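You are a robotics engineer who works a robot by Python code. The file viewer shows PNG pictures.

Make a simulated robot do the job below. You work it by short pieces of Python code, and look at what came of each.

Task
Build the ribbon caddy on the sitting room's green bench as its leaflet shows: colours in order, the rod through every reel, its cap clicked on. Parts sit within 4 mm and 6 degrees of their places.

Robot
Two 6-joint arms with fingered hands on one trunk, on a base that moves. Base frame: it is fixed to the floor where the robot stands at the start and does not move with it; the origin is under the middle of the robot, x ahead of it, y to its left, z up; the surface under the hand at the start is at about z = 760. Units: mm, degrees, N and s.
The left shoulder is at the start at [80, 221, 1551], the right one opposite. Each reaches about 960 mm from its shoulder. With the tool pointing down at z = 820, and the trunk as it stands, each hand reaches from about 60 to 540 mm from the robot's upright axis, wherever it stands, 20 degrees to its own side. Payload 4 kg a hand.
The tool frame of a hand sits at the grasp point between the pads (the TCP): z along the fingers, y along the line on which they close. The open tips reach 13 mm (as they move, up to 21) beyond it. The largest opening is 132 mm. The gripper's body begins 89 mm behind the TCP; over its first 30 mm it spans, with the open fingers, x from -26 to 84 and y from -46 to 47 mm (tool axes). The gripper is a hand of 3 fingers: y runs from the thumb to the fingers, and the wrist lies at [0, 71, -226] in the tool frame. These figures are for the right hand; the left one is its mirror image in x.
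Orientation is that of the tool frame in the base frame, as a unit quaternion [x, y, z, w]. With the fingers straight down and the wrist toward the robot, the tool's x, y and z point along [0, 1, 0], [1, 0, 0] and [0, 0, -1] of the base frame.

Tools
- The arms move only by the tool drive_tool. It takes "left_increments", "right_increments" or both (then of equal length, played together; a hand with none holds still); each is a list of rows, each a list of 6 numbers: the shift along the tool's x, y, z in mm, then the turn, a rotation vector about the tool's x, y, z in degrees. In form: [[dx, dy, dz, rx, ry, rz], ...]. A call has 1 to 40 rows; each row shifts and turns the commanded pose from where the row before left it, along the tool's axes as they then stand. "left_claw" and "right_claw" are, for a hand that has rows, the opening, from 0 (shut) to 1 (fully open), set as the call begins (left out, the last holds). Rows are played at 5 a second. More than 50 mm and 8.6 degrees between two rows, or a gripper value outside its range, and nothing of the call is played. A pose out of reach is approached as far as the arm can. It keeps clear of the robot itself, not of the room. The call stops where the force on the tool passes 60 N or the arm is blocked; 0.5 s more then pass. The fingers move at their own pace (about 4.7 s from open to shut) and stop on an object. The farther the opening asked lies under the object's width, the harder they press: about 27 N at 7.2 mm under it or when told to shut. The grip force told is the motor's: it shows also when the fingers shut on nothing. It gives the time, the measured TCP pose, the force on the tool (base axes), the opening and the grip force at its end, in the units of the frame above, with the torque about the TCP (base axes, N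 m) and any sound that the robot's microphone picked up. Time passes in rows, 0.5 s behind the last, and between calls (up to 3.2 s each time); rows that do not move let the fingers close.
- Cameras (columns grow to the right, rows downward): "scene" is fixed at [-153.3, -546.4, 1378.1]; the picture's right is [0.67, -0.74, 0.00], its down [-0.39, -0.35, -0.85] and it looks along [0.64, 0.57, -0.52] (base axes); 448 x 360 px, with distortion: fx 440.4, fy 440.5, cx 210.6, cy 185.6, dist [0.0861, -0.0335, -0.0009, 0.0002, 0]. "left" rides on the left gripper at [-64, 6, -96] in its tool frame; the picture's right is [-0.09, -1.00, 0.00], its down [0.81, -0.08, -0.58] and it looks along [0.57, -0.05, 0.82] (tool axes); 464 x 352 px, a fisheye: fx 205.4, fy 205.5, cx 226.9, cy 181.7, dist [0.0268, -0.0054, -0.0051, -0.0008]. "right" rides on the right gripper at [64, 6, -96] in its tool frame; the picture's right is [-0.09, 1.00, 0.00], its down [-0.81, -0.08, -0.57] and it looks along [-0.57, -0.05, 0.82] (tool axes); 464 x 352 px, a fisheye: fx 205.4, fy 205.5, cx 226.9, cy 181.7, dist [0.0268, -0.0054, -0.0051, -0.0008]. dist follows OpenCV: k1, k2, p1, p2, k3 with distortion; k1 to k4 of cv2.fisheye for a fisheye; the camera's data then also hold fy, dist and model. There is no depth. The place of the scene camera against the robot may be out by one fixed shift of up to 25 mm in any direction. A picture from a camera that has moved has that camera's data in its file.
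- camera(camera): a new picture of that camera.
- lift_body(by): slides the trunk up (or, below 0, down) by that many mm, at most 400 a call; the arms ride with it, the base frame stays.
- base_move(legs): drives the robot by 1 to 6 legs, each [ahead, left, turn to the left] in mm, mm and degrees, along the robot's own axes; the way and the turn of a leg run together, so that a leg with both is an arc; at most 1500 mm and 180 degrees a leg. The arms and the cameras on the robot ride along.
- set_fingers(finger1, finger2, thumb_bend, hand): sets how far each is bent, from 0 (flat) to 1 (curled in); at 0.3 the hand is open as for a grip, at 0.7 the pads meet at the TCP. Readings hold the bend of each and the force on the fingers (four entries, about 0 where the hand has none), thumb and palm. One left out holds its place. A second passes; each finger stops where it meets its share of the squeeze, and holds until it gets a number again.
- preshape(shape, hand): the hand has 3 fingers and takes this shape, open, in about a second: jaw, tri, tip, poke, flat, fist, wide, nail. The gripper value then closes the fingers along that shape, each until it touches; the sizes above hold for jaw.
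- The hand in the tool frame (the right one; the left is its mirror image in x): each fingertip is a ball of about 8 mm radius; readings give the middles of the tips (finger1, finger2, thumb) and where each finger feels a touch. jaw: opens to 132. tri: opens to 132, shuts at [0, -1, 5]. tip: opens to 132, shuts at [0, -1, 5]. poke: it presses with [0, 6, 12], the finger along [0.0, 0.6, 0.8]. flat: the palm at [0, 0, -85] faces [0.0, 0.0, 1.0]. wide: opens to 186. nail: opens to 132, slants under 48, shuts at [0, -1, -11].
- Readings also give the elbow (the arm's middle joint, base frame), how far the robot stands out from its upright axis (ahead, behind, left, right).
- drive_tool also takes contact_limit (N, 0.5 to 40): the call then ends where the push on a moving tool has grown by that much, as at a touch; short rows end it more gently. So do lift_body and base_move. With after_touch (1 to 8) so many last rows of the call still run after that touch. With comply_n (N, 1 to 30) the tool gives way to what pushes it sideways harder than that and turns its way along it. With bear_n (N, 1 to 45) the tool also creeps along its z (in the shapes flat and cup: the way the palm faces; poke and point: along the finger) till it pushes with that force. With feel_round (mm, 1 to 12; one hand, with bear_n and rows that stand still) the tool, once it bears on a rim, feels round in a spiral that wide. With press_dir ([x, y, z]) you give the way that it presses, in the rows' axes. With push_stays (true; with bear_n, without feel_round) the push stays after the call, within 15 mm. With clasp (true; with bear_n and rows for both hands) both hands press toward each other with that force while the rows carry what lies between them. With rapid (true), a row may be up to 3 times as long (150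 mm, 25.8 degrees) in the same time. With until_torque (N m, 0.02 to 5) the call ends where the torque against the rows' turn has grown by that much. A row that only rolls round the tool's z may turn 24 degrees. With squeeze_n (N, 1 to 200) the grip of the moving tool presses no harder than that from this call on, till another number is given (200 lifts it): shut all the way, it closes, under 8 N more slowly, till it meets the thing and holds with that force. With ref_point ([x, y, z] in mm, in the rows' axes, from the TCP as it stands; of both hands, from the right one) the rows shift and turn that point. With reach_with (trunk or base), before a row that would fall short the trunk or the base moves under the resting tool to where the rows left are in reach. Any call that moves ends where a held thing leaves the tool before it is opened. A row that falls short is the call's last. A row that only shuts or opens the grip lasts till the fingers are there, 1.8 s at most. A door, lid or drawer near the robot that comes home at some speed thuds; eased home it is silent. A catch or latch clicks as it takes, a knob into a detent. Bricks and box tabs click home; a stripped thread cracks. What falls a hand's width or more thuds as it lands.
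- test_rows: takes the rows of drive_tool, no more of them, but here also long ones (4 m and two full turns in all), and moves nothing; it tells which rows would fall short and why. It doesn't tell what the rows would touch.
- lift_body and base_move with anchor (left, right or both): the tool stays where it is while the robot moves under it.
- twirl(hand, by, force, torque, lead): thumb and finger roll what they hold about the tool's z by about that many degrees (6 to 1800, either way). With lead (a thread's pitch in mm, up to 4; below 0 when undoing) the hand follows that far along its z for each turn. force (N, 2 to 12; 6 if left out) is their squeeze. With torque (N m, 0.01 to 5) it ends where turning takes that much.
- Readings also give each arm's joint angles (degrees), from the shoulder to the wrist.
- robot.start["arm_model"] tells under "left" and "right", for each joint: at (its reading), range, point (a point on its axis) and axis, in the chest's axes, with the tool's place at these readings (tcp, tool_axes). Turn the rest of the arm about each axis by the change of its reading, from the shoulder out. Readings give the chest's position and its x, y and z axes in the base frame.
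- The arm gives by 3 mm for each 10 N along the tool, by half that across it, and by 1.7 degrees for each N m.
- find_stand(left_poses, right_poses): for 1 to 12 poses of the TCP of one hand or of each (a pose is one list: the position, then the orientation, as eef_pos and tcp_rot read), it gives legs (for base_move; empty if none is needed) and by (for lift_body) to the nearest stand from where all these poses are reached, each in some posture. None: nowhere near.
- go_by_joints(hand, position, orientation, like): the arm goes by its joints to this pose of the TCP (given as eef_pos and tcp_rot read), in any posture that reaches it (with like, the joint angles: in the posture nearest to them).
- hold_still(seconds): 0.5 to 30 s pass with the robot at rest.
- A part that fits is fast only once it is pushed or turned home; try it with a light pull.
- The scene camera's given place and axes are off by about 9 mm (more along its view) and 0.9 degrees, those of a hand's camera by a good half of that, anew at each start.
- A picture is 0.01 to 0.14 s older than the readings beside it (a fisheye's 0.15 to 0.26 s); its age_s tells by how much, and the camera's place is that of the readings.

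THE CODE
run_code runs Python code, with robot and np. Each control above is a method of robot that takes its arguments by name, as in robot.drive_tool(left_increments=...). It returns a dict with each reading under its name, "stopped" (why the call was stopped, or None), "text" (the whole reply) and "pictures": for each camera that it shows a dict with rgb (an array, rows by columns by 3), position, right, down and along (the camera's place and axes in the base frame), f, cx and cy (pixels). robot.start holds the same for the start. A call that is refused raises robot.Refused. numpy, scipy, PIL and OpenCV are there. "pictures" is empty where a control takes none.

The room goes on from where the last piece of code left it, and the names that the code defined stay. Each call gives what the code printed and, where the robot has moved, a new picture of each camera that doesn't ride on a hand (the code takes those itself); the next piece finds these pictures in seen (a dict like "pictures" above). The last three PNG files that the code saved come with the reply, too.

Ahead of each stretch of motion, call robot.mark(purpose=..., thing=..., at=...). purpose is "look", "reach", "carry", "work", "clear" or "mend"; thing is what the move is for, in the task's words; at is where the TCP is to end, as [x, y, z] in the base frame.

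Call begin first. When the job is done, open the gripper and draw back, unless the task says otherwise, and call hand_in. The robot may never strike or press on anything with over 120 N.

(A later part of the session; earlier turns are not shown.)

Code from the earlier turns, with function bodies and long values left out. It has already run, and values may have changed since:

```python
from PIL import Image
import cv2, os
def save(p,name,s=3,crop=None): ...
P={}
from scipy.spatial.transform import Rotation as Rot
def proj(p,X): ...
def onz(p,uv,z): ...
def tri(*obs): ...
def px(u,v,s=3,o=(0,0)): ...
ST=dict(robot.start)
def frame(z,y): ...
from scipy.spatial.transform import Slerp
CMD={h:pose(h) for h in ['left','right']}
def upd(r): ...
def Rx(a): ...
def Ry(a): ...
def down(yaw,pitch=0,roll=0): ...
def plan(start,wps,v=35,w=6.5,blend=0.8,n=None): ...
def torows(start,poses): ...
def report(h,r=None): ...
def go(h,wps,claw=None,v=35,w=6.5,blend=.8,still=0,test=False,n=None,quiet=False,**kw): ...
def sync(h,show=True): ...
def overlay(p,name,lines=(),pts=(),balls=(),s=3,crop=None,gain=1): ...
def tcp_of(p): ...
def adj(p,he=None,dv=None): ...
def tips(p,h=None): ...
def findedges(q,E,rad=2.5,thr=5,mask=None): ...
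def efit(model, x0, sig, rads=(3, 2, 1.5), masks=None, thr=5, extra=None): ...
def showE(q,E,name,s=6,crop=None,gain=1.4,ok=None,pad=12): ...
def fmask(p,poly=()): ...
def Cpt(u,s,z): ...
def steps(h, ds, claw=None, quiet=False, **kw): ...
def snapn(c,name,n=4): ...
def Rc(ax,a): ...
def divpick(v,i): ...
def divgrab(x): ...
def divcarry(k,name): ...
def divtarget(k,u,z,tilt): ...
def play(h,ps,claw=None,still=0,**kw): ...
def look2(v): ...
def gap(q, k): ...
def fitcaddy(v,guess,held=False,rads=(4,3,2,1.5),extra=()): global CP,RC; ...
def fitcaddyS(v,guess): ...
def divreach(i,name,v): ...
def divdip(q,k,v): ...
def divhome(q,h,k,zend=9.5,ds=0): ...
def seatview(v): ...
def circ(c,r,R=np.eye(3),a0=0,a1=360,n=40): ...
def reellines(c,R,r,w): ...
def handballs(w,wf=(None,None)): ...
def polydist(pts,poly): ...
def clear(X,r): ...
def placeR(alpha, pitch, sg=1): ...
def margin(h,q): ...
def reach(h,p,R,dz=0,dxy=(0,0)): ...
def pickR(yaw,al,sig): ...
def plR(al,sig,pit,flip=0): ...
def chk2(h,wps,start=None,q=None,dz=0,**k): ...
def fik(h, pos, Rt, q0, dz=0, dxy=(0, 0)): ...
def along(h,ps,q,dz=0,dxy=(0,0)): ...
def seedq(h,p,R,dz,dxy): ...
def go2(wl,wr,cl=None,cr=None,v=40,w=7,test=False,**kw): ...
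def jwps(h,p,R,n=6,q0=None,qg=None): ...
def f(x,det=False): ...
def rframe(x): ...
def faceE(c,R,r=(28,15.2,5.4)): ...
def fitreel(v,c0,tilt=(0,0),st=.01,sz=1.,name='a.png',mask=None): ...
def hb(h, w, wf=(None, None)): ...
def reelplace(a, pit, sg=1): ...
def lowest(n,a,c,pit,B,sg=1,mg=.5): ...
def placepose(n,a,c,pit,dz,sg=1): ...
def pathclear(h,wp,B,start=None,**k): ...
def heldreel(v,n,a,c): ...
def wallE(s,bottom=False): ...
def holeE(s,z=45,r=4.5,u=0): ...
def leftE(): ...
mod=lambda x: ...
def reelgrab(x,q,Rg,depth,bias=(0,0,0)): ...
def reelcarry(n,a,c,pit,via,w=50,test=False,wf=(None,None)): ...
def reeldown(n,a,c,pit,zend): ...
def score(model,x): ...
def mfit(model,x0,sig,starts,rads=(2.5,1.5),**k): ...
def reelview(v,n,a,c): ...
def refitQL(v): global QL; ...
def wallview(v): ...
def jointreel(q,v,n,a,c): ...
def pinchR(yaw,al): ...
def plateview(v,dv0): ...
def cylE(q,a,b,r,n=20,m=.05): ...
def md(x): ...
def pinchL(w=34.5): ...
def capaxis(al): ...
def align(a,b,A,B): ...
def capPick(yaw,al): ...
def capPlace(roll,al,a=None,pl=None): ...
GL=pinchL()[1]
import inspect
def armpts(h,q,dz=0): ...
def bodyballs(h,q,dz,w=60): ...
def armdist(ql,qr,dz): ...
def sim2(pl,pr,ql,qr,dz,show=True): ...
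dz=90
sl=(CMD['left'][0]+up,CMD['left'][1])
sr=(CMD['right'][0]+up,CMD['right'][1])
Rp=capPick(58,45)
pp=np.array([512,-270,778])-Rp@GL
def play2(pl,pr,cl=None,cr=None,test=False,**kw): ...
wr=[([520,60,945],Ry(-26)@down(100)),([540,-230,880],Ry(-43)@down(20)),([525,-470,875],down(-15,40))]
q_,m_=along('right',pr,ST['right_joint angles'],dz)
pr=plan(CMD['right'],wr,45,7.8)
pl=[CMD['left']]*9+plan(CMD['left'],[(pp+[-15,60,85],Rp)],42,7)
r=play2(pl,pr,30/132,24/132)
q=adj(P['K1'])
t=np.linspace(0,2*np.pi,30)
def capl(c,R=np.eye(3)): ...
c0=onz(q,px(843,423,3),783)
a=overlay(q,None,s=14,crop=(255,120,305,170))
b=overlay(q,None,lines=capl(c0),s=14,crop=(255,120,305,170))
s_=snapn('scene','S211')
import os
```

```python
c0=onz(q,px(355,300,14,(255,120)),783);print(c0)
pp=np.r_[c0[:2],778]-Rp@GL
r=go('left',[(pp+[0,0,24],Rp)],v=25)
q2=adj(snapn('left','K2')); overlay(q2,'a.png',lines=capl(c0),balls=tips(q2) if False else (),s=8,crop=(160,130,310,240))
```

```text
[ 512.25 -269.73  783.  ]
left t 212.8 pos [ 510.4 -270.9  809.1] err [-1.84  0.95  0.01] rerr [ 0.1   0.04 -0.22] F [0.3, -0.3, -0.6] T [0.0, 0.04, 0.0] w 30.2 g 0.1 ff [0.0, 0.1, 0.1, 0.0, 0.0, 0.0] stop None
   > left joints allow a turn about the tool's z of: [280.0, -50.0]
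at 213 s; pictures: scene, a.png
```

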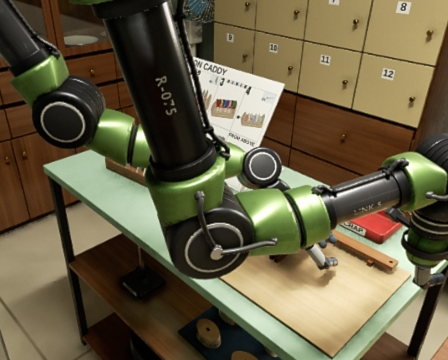

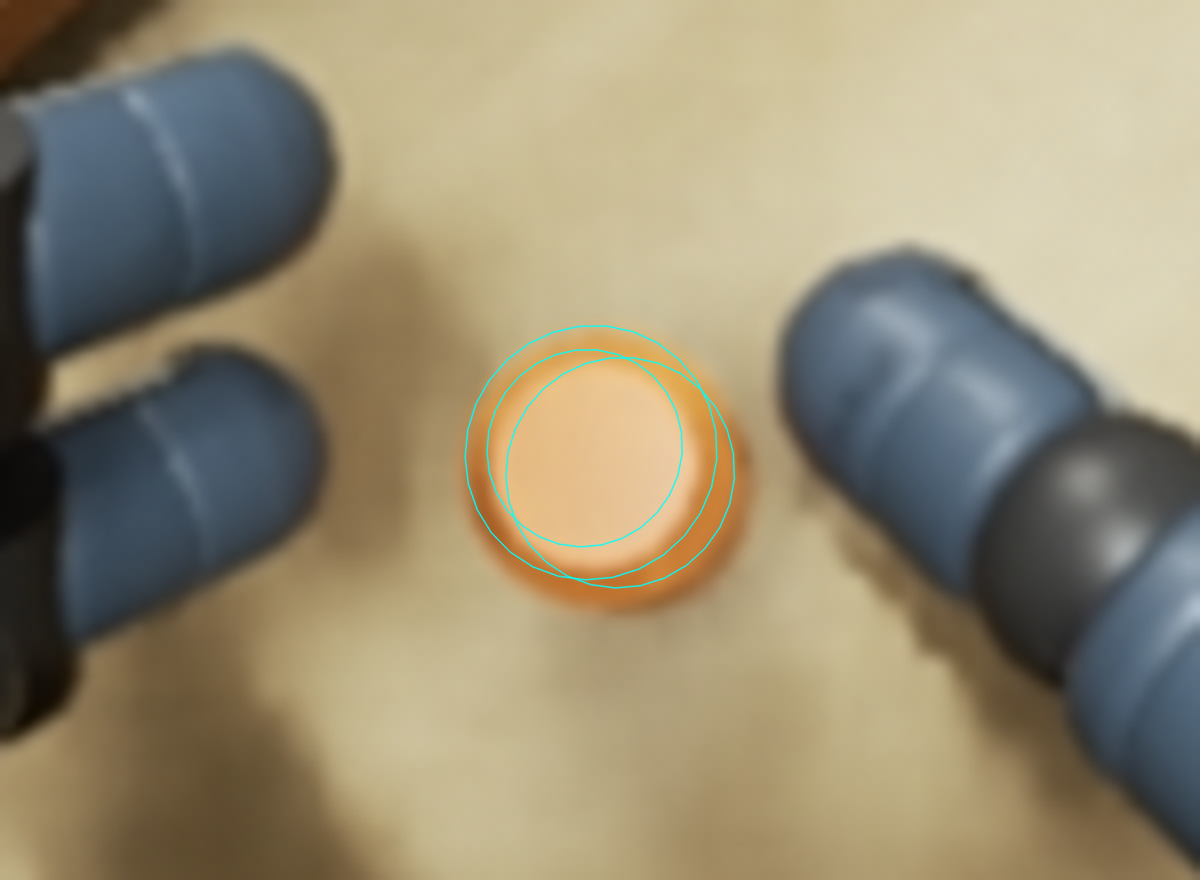

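```python
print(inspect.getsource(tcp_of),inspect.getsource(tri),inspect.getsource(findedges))
def blue(q):
    q=dict(q);a=np.array(q['rgb'],float);q['rgb']=np.repeat(a[...,2:3],3,2);return q
qa,qb=blue(adj(P['K1'])),blue(adj(P['K2']))
x=efit(lambda x:[(q,circ(x[:3],x[3])) for q in(qa,qb)],[511.5,-269.7,783,8.6],[5,5,5,2],rads=(2,1.5,1.2));print(x,efit.sd,efit.res)
for q in(qa,qb):
    print(efit(lambda y:[(q,circ([y[0],y[1],783],y[2]))],[x[0],x[1],8.6],[5,5,2],rads=(2,1.5,1.2)))
ims=[showE(adj(P[v]),np.r_[circ(x[:3],x[3]),circ(x[:3]-[0,0,3],11.3),circ(x[:3]-[0,0,17],11.3)],None,s=14) for v in('K1','K2')]
Image.fromarray(ims[0]).save('a.png');Image.fromarray(ims[1]).save('b.png')
s_=snapn('scene','S213');qs=adj(s_);o,R=CMD['left']
overlay(qs,'c.png',lines=capl(x[:3]),balls=[(o+R@np.array(f),7) for f in ST['left_fingertips']],s=14,crop=(285,220,355,280))
```

```text
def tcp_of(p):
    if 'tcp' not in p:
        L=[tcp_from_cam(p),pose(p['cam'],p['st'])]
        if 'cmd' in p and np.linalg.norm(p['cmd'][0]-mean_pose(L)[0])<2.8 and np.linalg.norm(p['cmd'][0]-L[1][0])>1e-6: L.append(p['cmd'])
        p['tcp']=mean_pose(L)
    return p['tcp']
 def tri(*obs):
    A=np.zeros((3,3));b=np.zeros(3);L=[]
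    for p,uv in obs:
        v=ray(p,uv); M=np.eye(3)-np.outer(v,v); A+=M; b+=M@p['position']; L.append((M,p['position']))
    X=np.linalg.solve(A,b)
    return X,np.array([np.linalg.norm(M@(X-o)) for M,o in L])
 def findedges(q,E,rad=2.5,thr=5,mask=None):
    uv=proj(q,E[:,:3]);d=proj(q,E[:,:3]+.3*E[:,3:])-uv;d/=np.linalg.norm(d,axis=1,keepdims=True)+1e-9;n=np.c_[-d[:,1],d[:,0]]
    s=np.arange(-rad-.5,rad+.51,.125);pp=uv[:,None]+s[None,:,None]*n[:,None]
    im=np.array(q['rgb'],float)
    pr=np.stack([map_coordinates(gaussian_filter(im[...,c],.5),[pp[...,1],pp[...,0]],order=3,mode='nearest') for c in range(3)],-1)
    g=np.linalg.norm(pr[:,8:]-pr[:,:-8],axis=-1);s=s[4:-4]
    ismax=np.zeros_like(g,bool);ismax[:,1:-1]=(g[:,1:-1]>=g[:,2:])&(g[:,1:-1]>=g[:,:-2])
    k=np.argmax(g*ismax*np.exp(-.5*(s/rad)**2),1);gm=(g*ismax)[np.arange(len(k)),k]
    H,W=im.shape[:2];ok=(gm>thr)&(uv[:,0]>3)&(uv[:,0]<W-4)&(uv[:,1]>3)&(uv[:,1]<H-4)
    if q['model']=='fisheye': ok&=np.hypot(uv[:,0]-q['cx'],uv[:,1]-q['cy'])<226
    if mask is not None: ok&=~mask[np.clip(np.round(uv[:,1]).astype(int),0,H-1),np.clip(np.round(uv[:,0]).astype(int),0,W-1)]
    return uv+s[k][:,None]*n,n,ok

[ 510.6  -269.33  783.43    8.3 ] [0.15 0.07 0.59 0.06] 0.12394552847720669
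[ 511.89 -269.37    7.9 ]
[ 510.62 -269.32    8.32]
at 213 s; pictures: a.png, b.png, c.png
```

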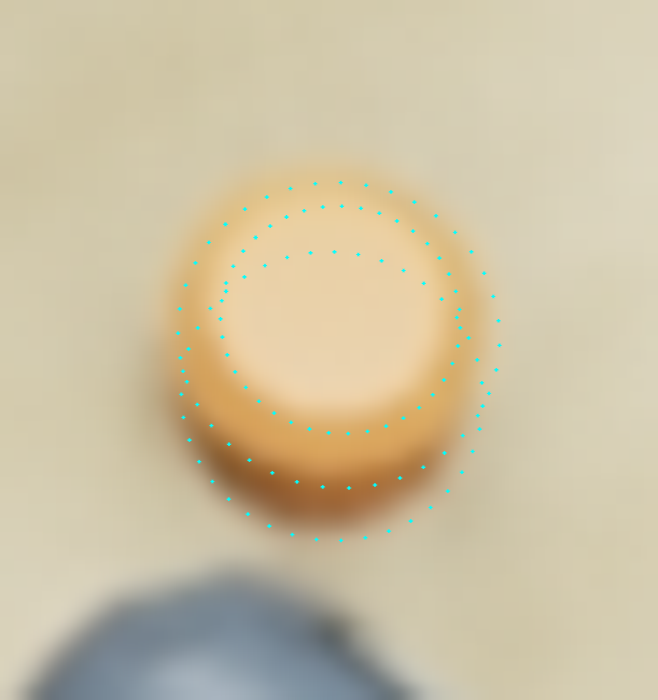

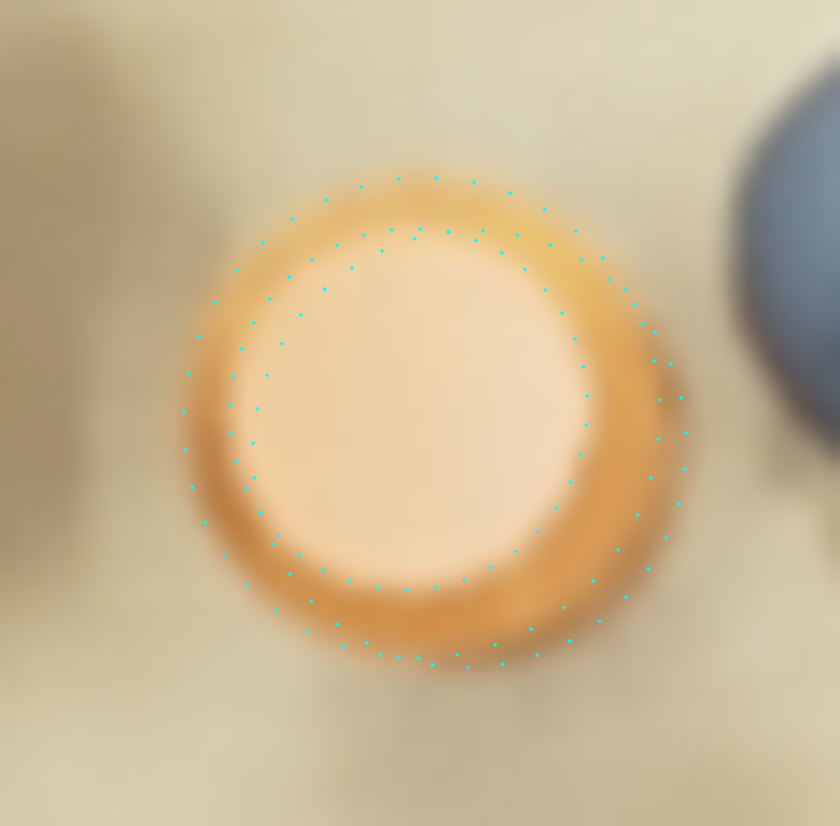

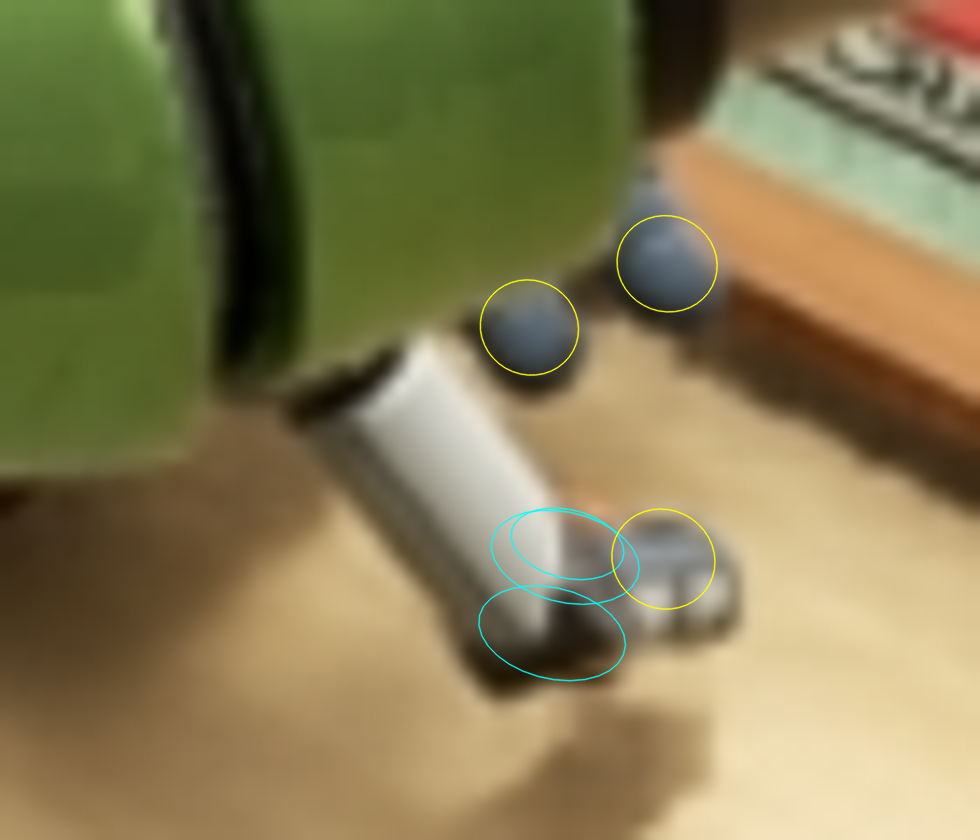

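```python
CAP=x[:3].copy();o,R=qb['T'];d=np.r_[CAP[:2],778.3]-(o+R@GL);print(d,o-CMD['left'][0])
B=hb('left',30);X=o+d+B[:,:3]@R.T;k=np.argsort(X[:,2]-B[:,3])[:4];print(B[k],(X[:,2]-B[:,3])[k]-766)
r=steps('left',[[d[0],d[1],-8],[0,0,-8],[0,0,-4],[0,0,d[2]+20]],contact_limit=2)
q3=adj(snapn('left','K3'));overlay(q3,'a.png',lines=capl(CAP),balls=tips(P['K3']),s=8,crop=(160,130,310,240));print(ST['left_fingertips'],ST['left_bend'])
```

```text
[ -0.52   0.42 -23.53] [-1.13 -0.03 -0.17]
[[  0.   -26.     9.     5.5 ]
 [  0.   -24.     4.     7.3 ]
 [  0.   -25.5    1.32   8.08]
 [  0.   -26.99  -1.36   8.17]] [0.36 2.65 3.35 4.75]
left t 214.6 pos [ 512.2 -271.6  789.6] err [ 0.48 -0.17  4.04] rerr [ 0.24  0.09 -0.18] F [0.3, 0.4, 0.9] T [-0.04, 0.0, -0.03] w 30.2 g 0.1 ff [0.0, 0.1, 0.0, 0.1, 0.6, 0.0] stop stopped in row 4 (left hand): the force on the tool changed by as much as was asked; the commanded pose now lies on the row's line, as far along as the tool got
   > left_touch: [-, -, [5.0, -26.7, 14.8]]
   > left joints allow a turn about the tool's z of: [120.0, -50.0]
   > stopped in row 4 (left hand): the force on the tool changed by as much as was asked; the commanded pose now lies on the row's line, as far along as the tool got
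sync [-0.89  0.07 -0.25] [-0.22 -0.1   0.12] rms 0.24945167486778974
[[-11.9, 22.3, 5.3], [11.3, 22.8, 5.5], [0.6, -23.5, 4.2]] [0.61, 0.61, 0.61]
at 215 s; pictures: scene, a.png
```

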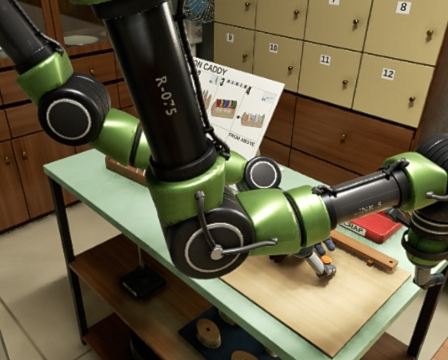

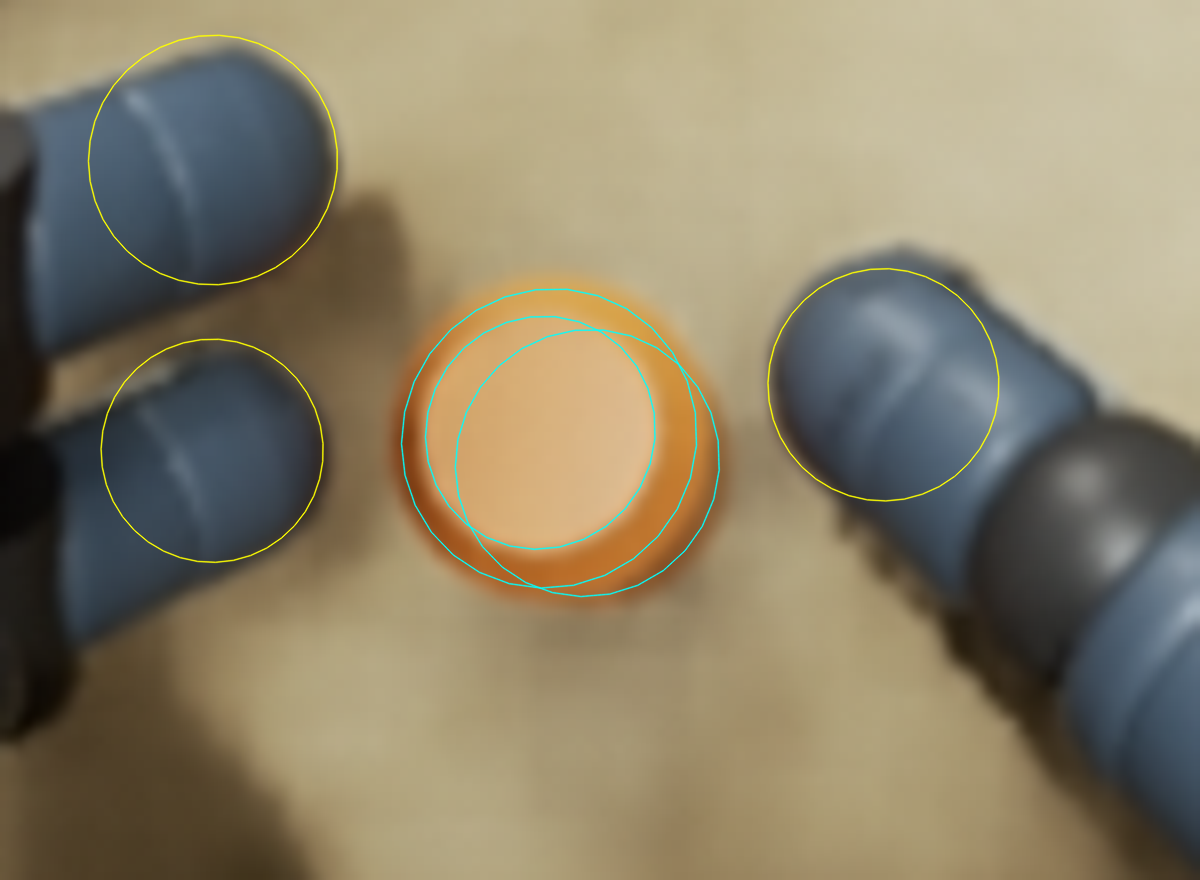

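```python
o,R=q3['T'];zb=(o+R@[5,-26.7,14.8])[2];print('board',zb)
for H in(17,18,19):
    y=efit(lambda y:[(blue(q3),circ([y[0],y[1],zb+H],y[2]))],[CAP[0],CAP[1],8.2],[5,5,2],rads=(2,1.5,1.2));c=R.T@(np.r_[y[:2],zb+13.3]-o);print(H,y,'axis pt in tool',c)
a=R.T@[0,0,1.];ft=np.array([[-12,22.5,5.3],[12,22.5,5.3],[0,-23.9,4.1]])
for i,sg in((1,-1),(2,1)):
    for k in np.arange(0,12,.1):
        v=ft[i]+[0,sg*k,0]-c;h_=v@a;v-=a*h_
        if np.linalg.norm(v)<11.1+6.8:print(i,'travel',k,'y',ft[i,1]+sg*k,'height',13.3+h_,'dir',v/np.linalg.norm(v));break
print(CMD['left'][0],o)
```

```text
board 767.6477201351076
17 [ 510.35 -269.38    8.23] axis pt in tool [ 7.08 -1.01  4.09]
18 [ 510.09 -269.45    8.15] axis pt in tool [ 7.13 -1.24  3.95]
19 [ 509.83 -269.52    8.07] axis pt in tool [ 7.19 -1.45  3.82]
1 travel 6.800000000000001 y 15.7 height 13.838125290257569 dir [0.29 0.95 0.1 ]
2 travel 6.1000000000000005 y -17.799999999999997 height 13.27619529888372 dir [-0.4  -0.91  0.01]
[ 511.31 -271.53  789.35] [ 511.24 -271.94  788.72]
at 215 s; pictures: none, as the robot has not moved
```

```python
d=R@np.array([.85,-.3,-.85]);d[2]=.1;print(d)
r=steps('left',[d],squeeze_n=28)
r=upd(robot.set_fingers(hand='left',finger2=.688,thumb_bend=.665));report('left',r);print(ST['left_fingertips'],ST['left_bend'])
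q4=adj(snapn('left','K4'));overlay(q4,'a.png',lines=capl(CAP),balls=tips(P['K4']),s=8,crop=(160,130,310,240))
```

```text
[-1.06  0.64  0.1 ]
left t 215.1 pos [ 509.2 -270.5  788.8] err [-1.05  0.39 -0.65] rerr [ 0.22  0.1  -0.12] F [1.1, -0.6, 0.7] T [-0.02, 0.0, 0.01] w 30.2 g 0.1 ff [0.0, 0.1, 0.0, 0.1, 0.7, 0.0] stop None
   > left_touch: [-, -, [4.6, -26.0, 14.3]]
   > left joints allow a turn about the tool's z of: [120.0, -50.0]
left t 216.1 pos [ 509.3 -270.4  789.2] err [-0.95  0.49 -0.25] rerr [ 0.08  0.05 -0.16] F [0.2, 1.0, 1.4] T [0.07, 0.0, 0.0] w 25.6 g 5.6 ff [0.0, 6.2, 0.0, 0.0, 5.7, 0.0] stop None
   > left_mean force: [-0.2, 0.08, 0.49]
   > left_touch: [-, [9.0, 11.2, 6.5], [3.8, -10.0, 5.7]]
   > right_mean force: [-0.27, -0.04, 0.01]
[[-11.9, 22.3, 5.3], [11.9, 16.1, 7.5], [0.3, -16.5, 5.0]] [0.61, 0.65, 0.67]
at 216 s; pictures: scene, a.png
```

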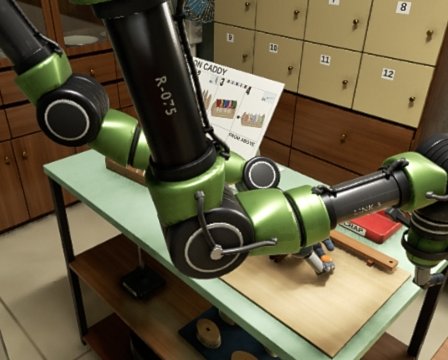

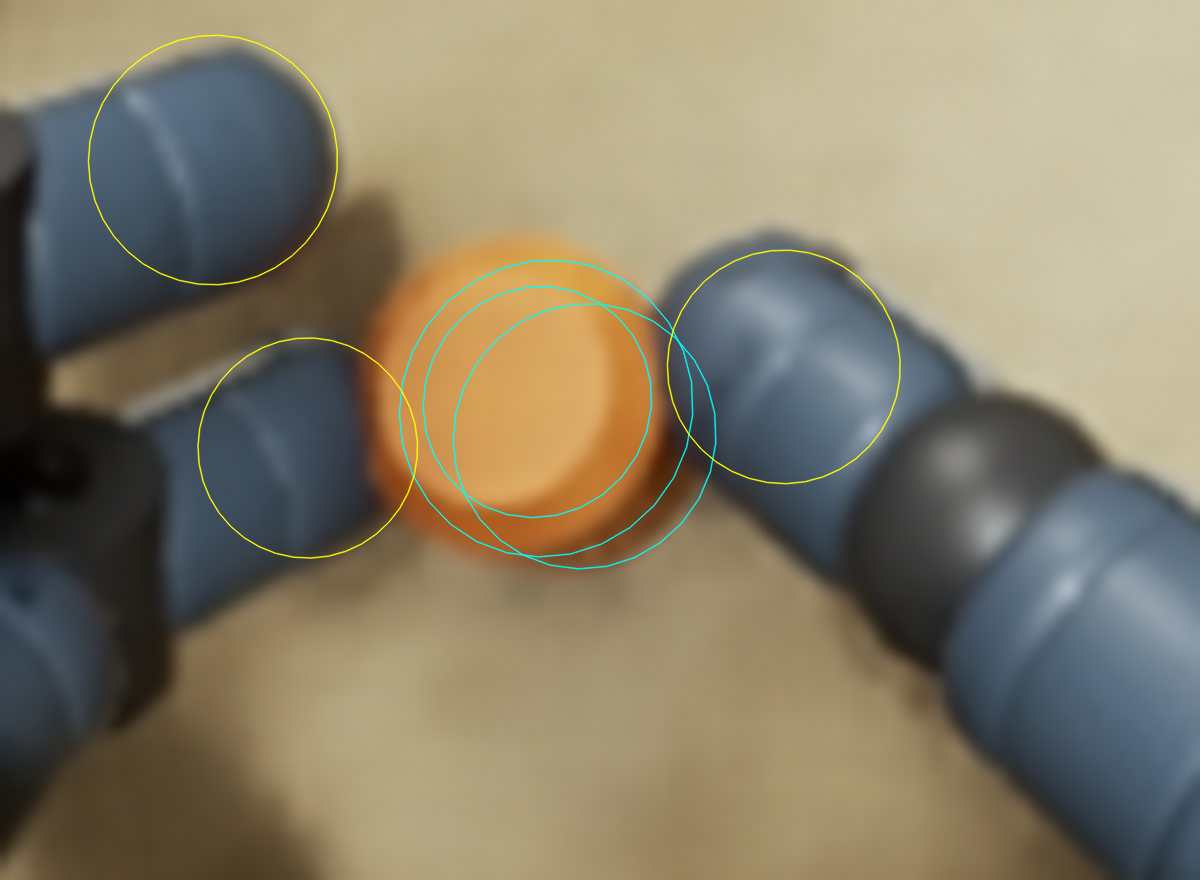

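```python
def toolcam(p):
    q=dict(adj(p));o,R=q['T'];q['position']=R.T@(q['position']-o)
    for k in('right','down','along'):q[k]=R.T@q[k]
    return q
def visarc(q,c,r,F,near=True,half=80,n=24):
    v=F.T@(q['position']-c);a0=np.degrees(np.arctan2(v[1],v[0]))+(0 if near else 180);return circ(c,r,F,a0-half,a0+half,n)
def capE(q,c,a,g):
    F=frame(a,[0,1,0]);a=F[:,2]
    return np.r_[circ(c,g[0],F),circ(c-a*g[2],g[1],F),visarc(q,c-a*g[3],g[1],F,half=65)]
t3,t4=toolcam(P['K3']),toolcam(P['K4'])
o,R=q3['T'];a3=R.T@[0,0,1.];c3=R.T@(np.array([510.09,-269.45,zb+18])-o)
# shape from the upright views
V=[adj(P[v]) for v in('K1','K2','K3')];C0=[[511.9,-269,zb+18],[510.3,-269.4,zb+18],[510.1,-269.45,zb+18]]
xs=efit(lambda x:[(q,capE(q,np.array(c)+np.r_[x[4+2*i:6+2*i],0],[0,0,1.],x[:4])) for i,(q,c) in enumerate(zip(V,C0))],[8.15,11.1,3,17.5]+[0]*6,[1,1,1,2]+[2]*6,rads=(2,1.5,1));print(xs,efit.sd);CG=xs[:4]
im3=showE(V[2],capE(V[2],np.array(C0[2])+np.r_[xs[8:10],0],[0,0,1.],CG),None,s=11,crop=(195,150,258,213),gain=1.1)
mk=np.zeros((352,464),'uint8');cv2.circle(mk,(258,176),18,1,-1)
def cm(x): return [(t4,capE(t4,x[:3],Rot.from_rotvec(np.radians(x[3:6])).apply(a3),CG))]
x4=efit(cm,np.r_[c3+[-1,2.5,1],-5,0,0],[3,3,3,10,10,10],rads=(3,2,1.5,1),masks=[mk>0]);a4=Rot.from_rotvec(np.radians(x4[3:6])).apply(a3);print(c3,a3,x4,a4,efit.sd,np.degrees(np.arccos(a3@a4)))
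im4=showE(t4,cm(x4)[0][1],None,s=11,crop=(195,150,258,213),gain=1.1);Image.fromarray(np.hstack([im3,im4])).save('a.png')
s_=snapn('scene','S216');save(s_,'b.png',16,crop=(300,240,350,280))
```

```text
[ 8.13 11.1   2.89 18.08 -0.41  0.13 -0.24 -0.08 -0.01 -0.01] [0.03 0.04 0.25 0.49 0.09 0.09 0.06 0.05 0.05 0.05]
[4.07 0.06 0.63] [-0.65  0.28 -0.71] [ 2.14  3.3   2.73  1.11  2.07 -4.81] [-0.65  0.34 -0.68] [0.22 0.06 0.32 6.52 3.14 6.95] 4.250296937691214
at 216 s; pictures: a.png, b.png
```

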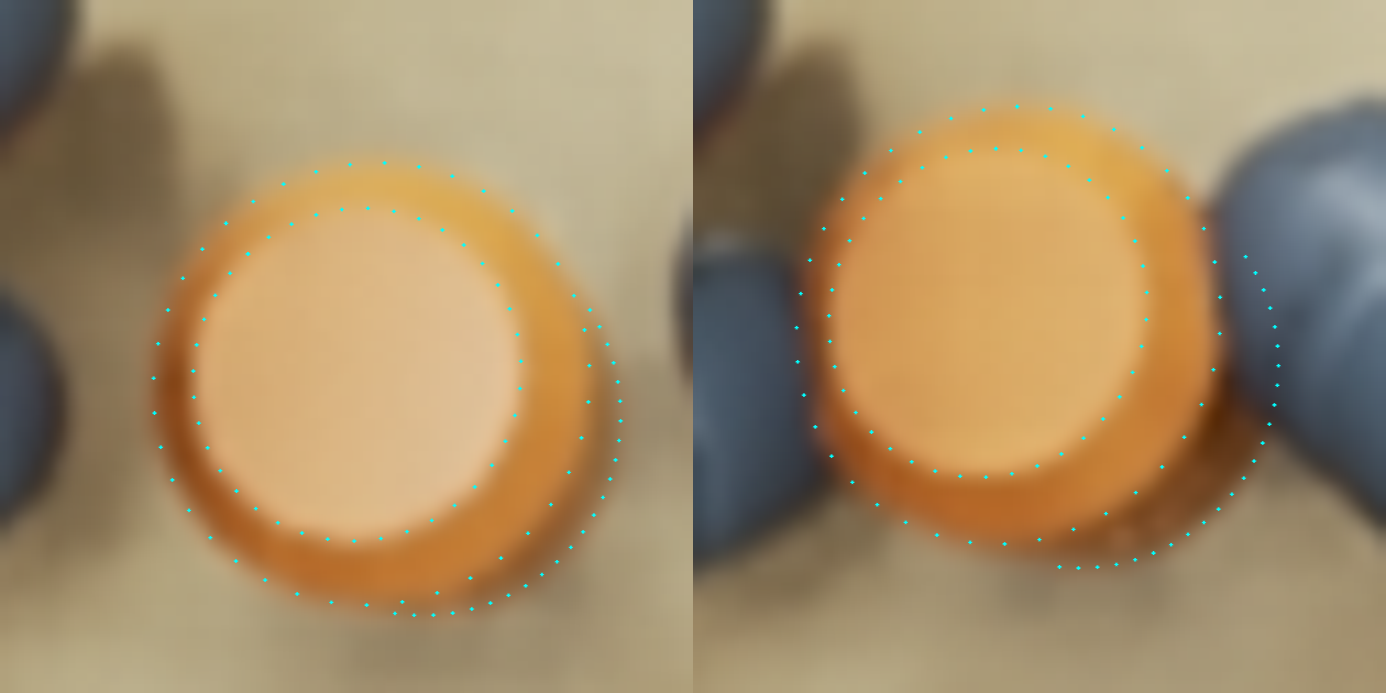

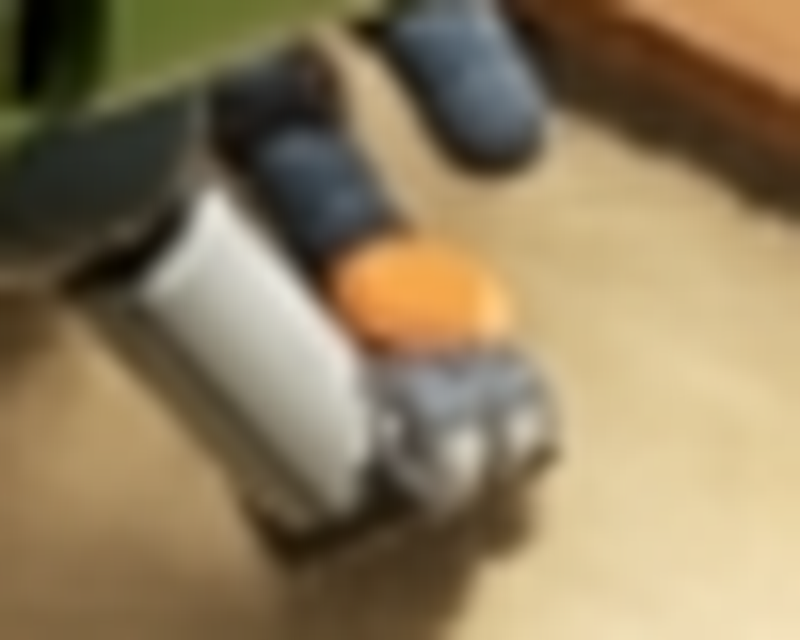

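```python
Rq=capPlace(-10,45,a4);pq=Cpt(0,198.8+12,44.4)-Rq@GL
robot.mark(purpose='carry',thing='cap',at=[float(x) for x in pq+[0,5,20]])
r=go('left',[(CMD['left'][0]+[0,0,25],None)],v=12)
snapn('left','K5');t5=toolcam(P['K5'])
def capfit(v,x0,show=True,mks=((258,176,18),(188,187,16))):
    tq=toolcam(P[v]);mk=np.zeros((352,464),'uint8')
    for u,w_,r_ in mks:cv2.circle(mk,(u,w_),r_,1,-1)
    F=frame(a3,[0,1,0]);ax=lambda x:(lambda v:v/np.linalg.norm(v))(F@[np.radians(x[3]),np.radians(x[4]),1])
    cm=lambda x:[(tq,capE(tq,x[:3],ax(x),CG))]
    x=efit(cm,x0,[2,2,2,8,8],rads=(3,2,1.5,1),masks=[mk>0]);a=ax(x);print('cap top',x[:3],'tilt',x[3:],'a',a,'open end',x[:3]-18*a,'sd',efit.sd,efit.res)
    if show:showE(tq,cm(x)[0][1],'a.png',s=11,crop=(175,140,278,223),gain=1.1,ok=efit.M[0][2])
    return x,a
x4,a4=capfit('K4',[2.1,3.3,2.7,0,4],False);x5,a5=capfit('K5',x4);print(ST['left_fingertips'])
```

```text
left t 217.6 pos [ 510.5 -270.6  813.1] err [ 0.25  0.29 -1.35] rerr [ 0.08  0.05 -0.16] F [-0.3, -0.2, -0.1] T [0.02, -0.01, 0.0] w 25.8 g 6.3 ff [0.0, 6.0, 0.1, 0.0, 6.2, 0.0] stop None
   > left_touch: [-, [8.3, 10.3, 7.4], [3.0, -10.7, 6.2]]
   > left joints allow a turn about the tool's z of: [280.0, -50.0]
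cap top [2.17 3.3  2.77] tilt [1.04 4.21] a [-0.65  0.34 -0.68] open end [13.84 -2.91 14.99] sd [0.22 0.06 0.32 0.55 0.64] 0.11864113965306788
cap top [2.32 1.4  3.34] tilt [-0.19  3.33] a [-0.64  0.33 -0.7 ] open end [13.77 -4.55 15.89] sd [0.23 0.06 0.34 0.57 0.77] 0.12641252411521958
[[-11.9, 22.3, 5.3], [11.9, 15.4, 7.3], [0.3, -17.1, 5.6]]
at 218 s; pictures: scene, a.png
```

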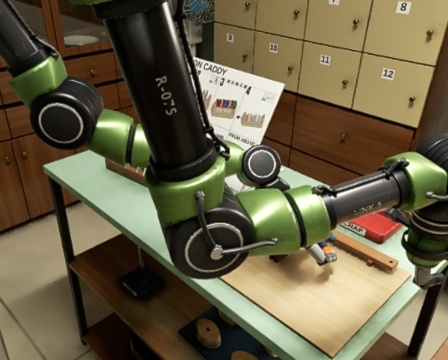

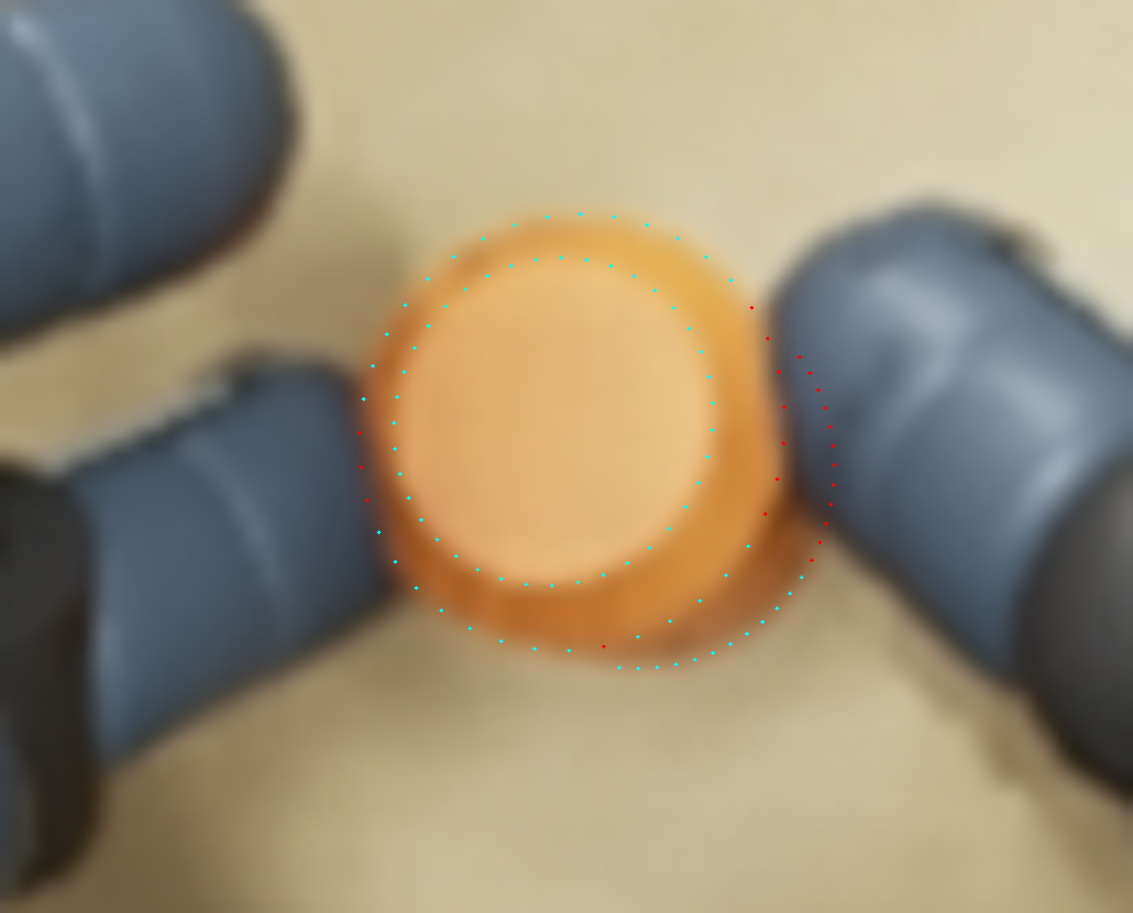

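```python
CO=x5[:3]-18*a5
Rq=capPlace(-10,45,a5);pq=Cpt(0,198.8,44.4)-Rq@CO;print(pq,Rq)
Rm=Slerp([0,1],Rot.from_matrix([CMD['left'][1],Rq]))(.6).as_matrix()
wl=[([505,-200,880],None),([480,130,935],Rm),(pq+[0,30,125],Rq)]
pl=plan(CMD['left'],wl,40,7)
rk=np.array([556,-27.6,786.]);rt=np.array([546.5,-234.5,786.5]);rd=(rt-rk)/np.linalg.norm(rt-rk);rg=rk+59*rd;ryaw=np.degrees(np.arctan2(rd[0],-rd[1]));print(rg,ryaw)
pr=[CMD['right']]*6+plan(CMD['right'],[([545,-200,868],down(-6,33)),(rg+[0,-20,62],down(ryaw,25))],36,7)
ql,qr=sim2(pl,pr,ST['left_joint angles'],ST['right_joint angles'],0)
print(pathclear('left',wl,hb('left',30)))
play2(pl,pr,test=True)
```

```text
[509.16 440.42 805.93] [[-0.46 -0.88  0.08]
 [-0.66  0.28 -0.69]
 [ 0.59 -0.37 -0.72]]
[553.29 -86.54 786.14] -2.628940894643765
25 err [0.02 0.2 ] margin [15.93  3.04] dist [ 89 108 138 165 181 201 220 223 218 214 208 205 201 197 197 200 211 228 260 300 321 321 321 321 321] j6 [ -50.49 -101.03]
   [ 50.7   28.64   0.    57.96  71.27 -97.71 122.46] [ -14.8    11.89    0.     85.68    4.73 -111.96   18.65]
(np.float64(44.45297002218453), np.float64(37.67336687707643))
25 every row is in reach
left fingertips at the last pose, as now bent (base frame): [[494.0, 482.0, 911.0], [491.0, 462.0, 927.0], [524.0, 462.0, 933.0]]
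right fingertips at the last pose, as now bent (base frame): [[573.0, -95.0, 852.0], [572.0, -119.0, 852.0], [535.0, -106.0, 836.0]]
at 218 s; pictures: scene
```

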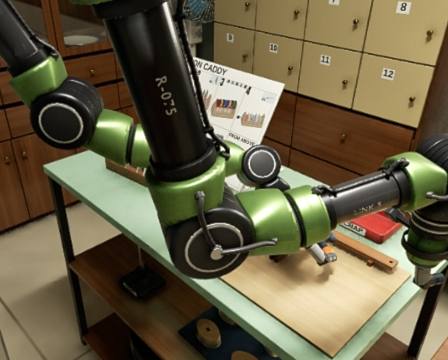

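```python
pr=[CMD['right']]*6+plan(CMD['right'],[([545,-200,868],down(-6,34)),(rg+[0,-10,55],down(ryaw,26))],36,7)
r=play2(pl,pr)
snapn('left','K6');x6,a6=capfit('K6',x5);save(P['K6'],'b.png',2.5)
q=adj(snapn('right','D1'));overlay(q,'c.png',lines=[[rk,rt]],s=3)
```

```text
left t 223.9 pos [509.3 471.2 930.6] err [ 0.14  0.78 -0.33] rerr [0.   0.02 0.14] F [0.5, -0.1, 0.1] T [-0.02, -0.01, -0.03] w 25.8 g 6.0 ff [0.0, 6.1, 0.0, 0.1, 6.2, 0.0] stop None
right t 223.9 pos [552.8 -95.2 840.4] err [-0.49  1.34 -0.74] rerr [ 0.01 -0.24  0.05] F [-0.7, 0.9, -0.3] T [0.03, 0.02, -0.03] w 23.5 g 0.1 ff [0.0, 0.0, 0.0, 0.1, 0.0, 0.0] stop None
   > left_touch: [-, [9.1, 9.6, 6.7], [2.8, -11.3, 6.0]]
   > left joints allow a turn about the tool's z of: [30.0, -50.0]
   > right joints allow a turn about the tool's z of: [150.0, -190.0]
cap top [3.18 1.28 4.83] tilt [1.35 2.6 ] a [-0.66  0.32 -0.68] open end [15.03 -4.45 17.11] sd [0.26 0.08 0.38 0.54 0.79] 0.1368492583700722
at 224 s; pictures: scene, a.png, b.png, c.png
```

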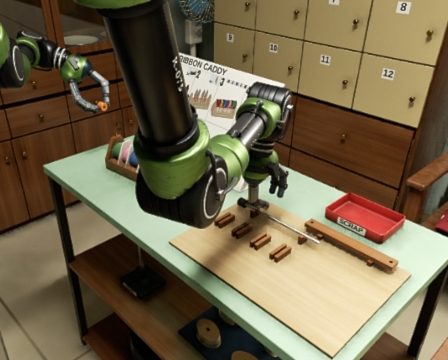

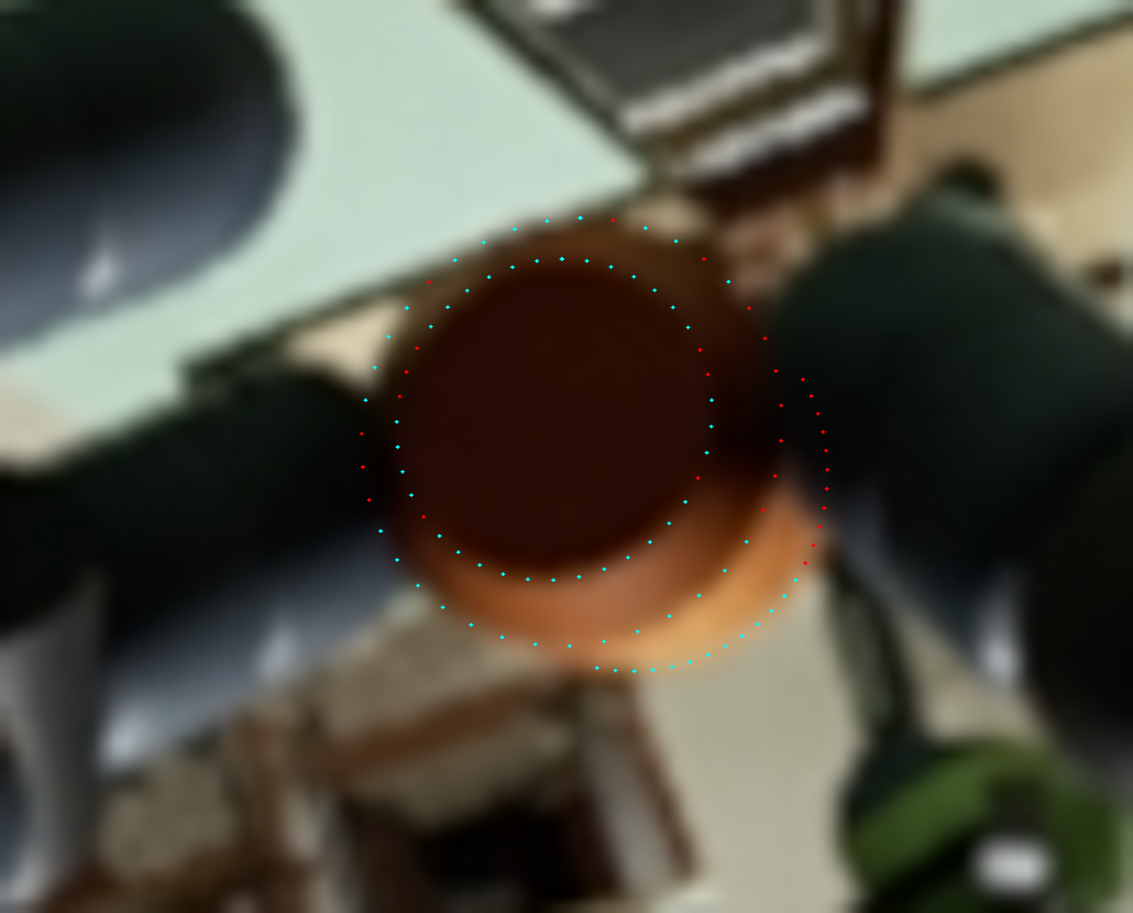

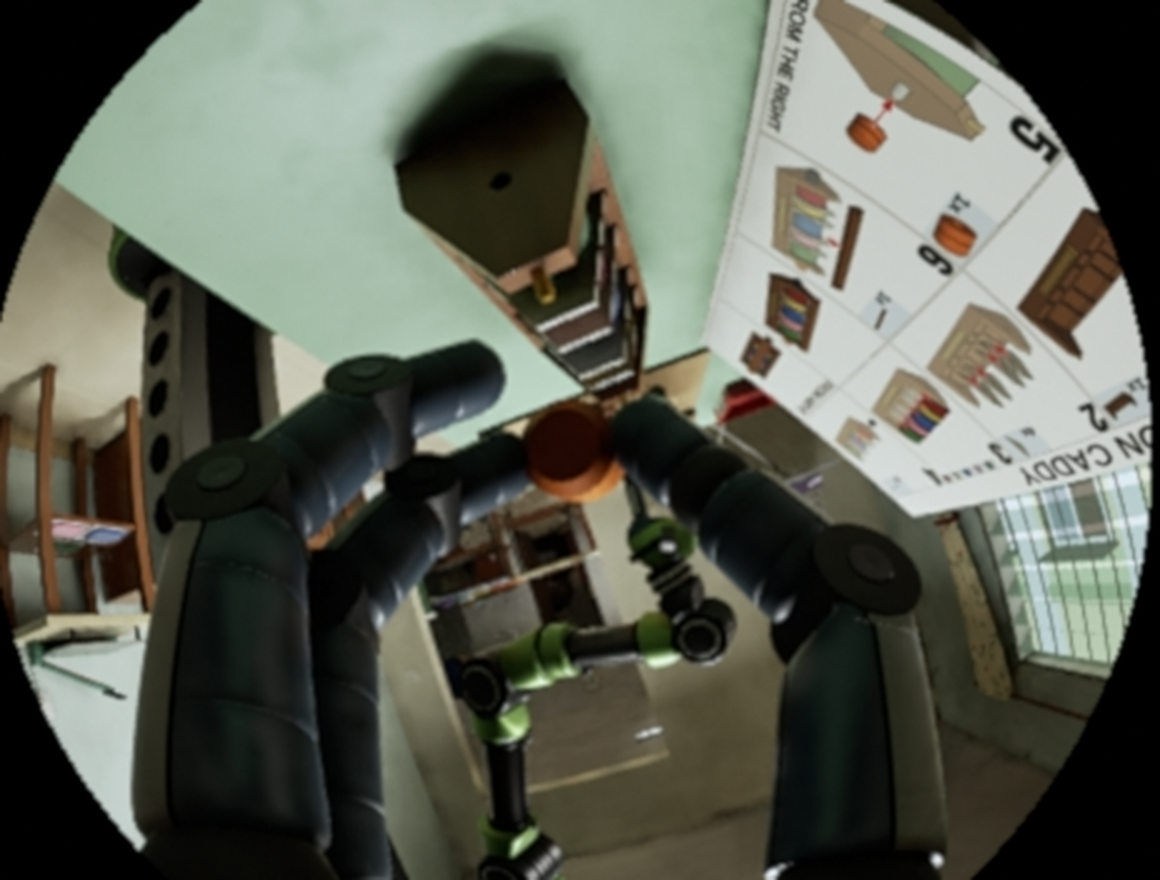

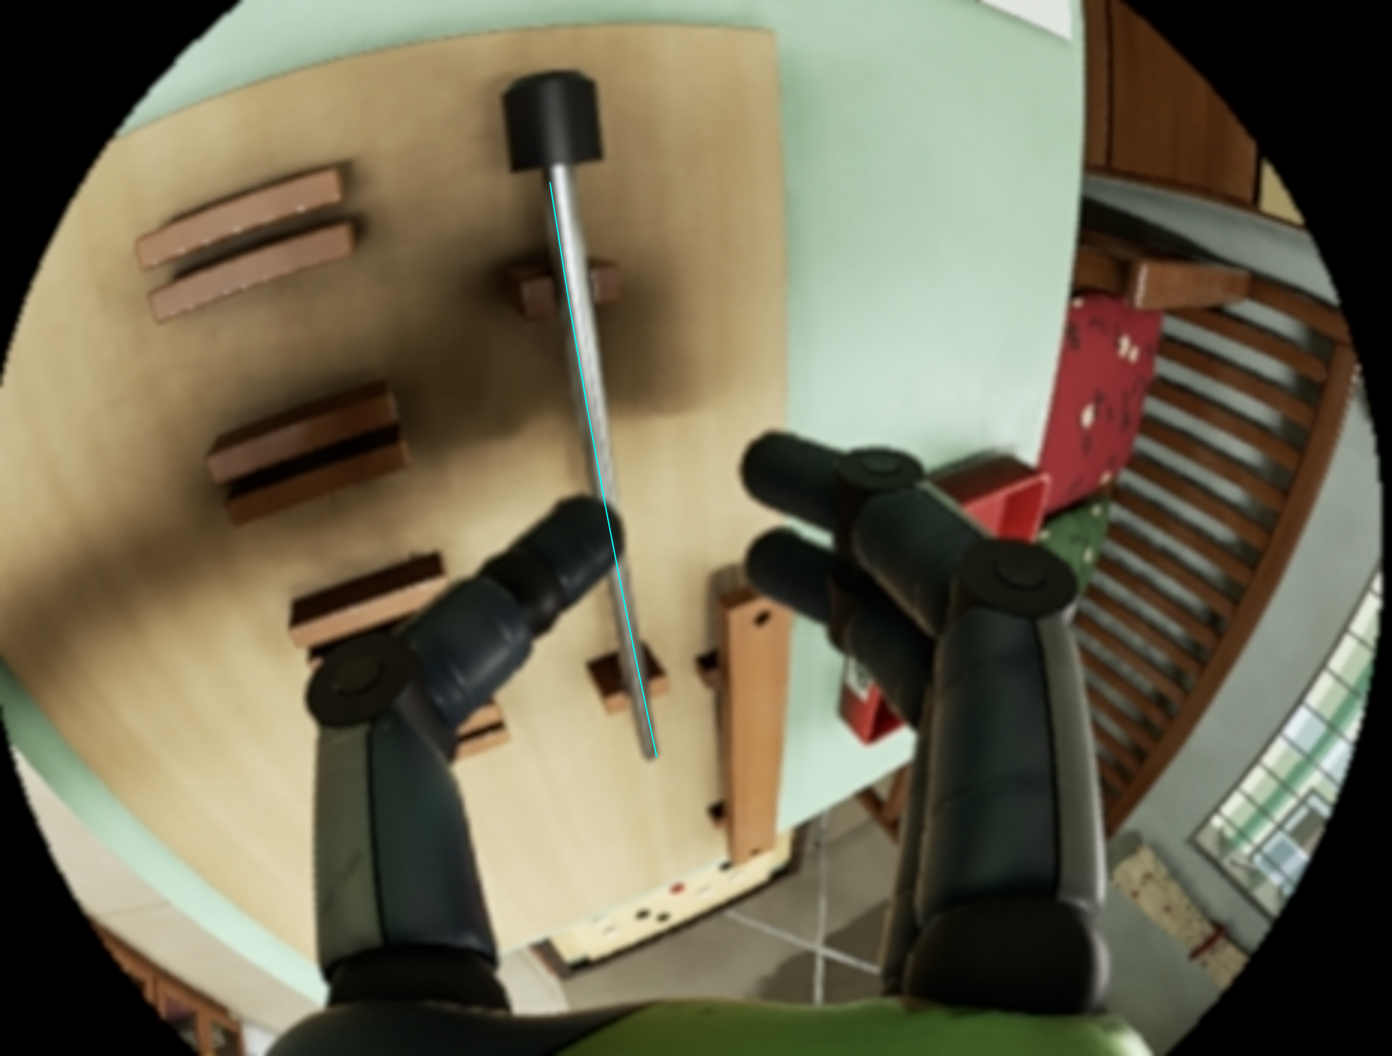

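```python
ims=[]
for v in('K1','K2','K3'):
    qq=adj(P[v]);u=proj(qq,np.array([545.,-225,787]));cr=(int(u[0]-35),int(u[1]-35),int(u[0]+35),int(u[1]+35));print(v,cr)
    ims.append(overlay(qq,None,lines=[[[545,-232,788],[546.6,-205,788]]],s=7,crop=cr))
Image.fromarray(np.hstack(ims)).save('a.png')
def rodE(q,k,d,s0=3,s1=205,rr=4,rkn=10.9,knob=True,n=60):
    E=cylE(q,k+d*s0,k+d*s1,rr,n,0)
    if knob:
        F=frame(d,[0,0,1]);E=np.r_[E,cylE(q,k-d*2,k-d*16,rkn,8,0),visarc(q,k,rkn,F,half=70,n=12)]
    return E
qd=adj(P['D1']);mD=fmask(P['D1'])
dv_=lambda x:np.array([np.sin(np.radians(x)),-np.cos(np.radians(x)),0])
for z in(784,787,790):
    xr=efit(lambda x:[(qd,rodE(qd,np.r_[x[:2],z],dv_(x[2]),rr=x[3],rkn=x[4]))],[558.5,-23,-3.7,4,10.8],[5,5,3,1,1],rads=(3,2,1.5),masks=[mD]);print(z,xr,efit.res,onz(qd,px(651,758,3),z),np.linalg.norm(onz(qd,px(651,758,3),z)[:2]-xr[:2]),[onz(qd,px(*u,3),z+3) for u in((762,618),(754,855))])
showE(qd,rodE(qd,np.r_[xr[:2],z],dv_(xr[2]),rr=xr[3],rkn=xr[4]),'b.png',s=5,gain=1,pad=30)
```

```text
K1 (188, 112, 258, 182)
K2 (119, 158, 189, 228)
K3 (102, 155, 172, 225)
784 [558.97 -24.32  -3.93   3.76  10.77] 0.1420369151095498 [ 544.65 -237.62  784.  ] 213.77314504314862 [array([ 599.22, -184.36,  787.  ]), array([ 584.86, -372.89,  787.  ])]
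787 [558.16 -24.34  -3.93   3.65  10.55] 0.13550021433007078 [ 544.11 -233.34  787.  ] 209.47339126932016 [array([ 597.54, -181.09,  790.  ]), array([ 583.47, -365.75,  790.  ])]
790 [558.68 -24.49  -3.94   2.26  11.64] 0.14977726527176102 [ 543.56 -229.07  790.  ] 205.12941893339948 [array([ 595.86, -177.82,  793.  ]), array([ 582.09, -358.6 ,  793.  ])]
at 224 s; pictures: a.png, b.png
```

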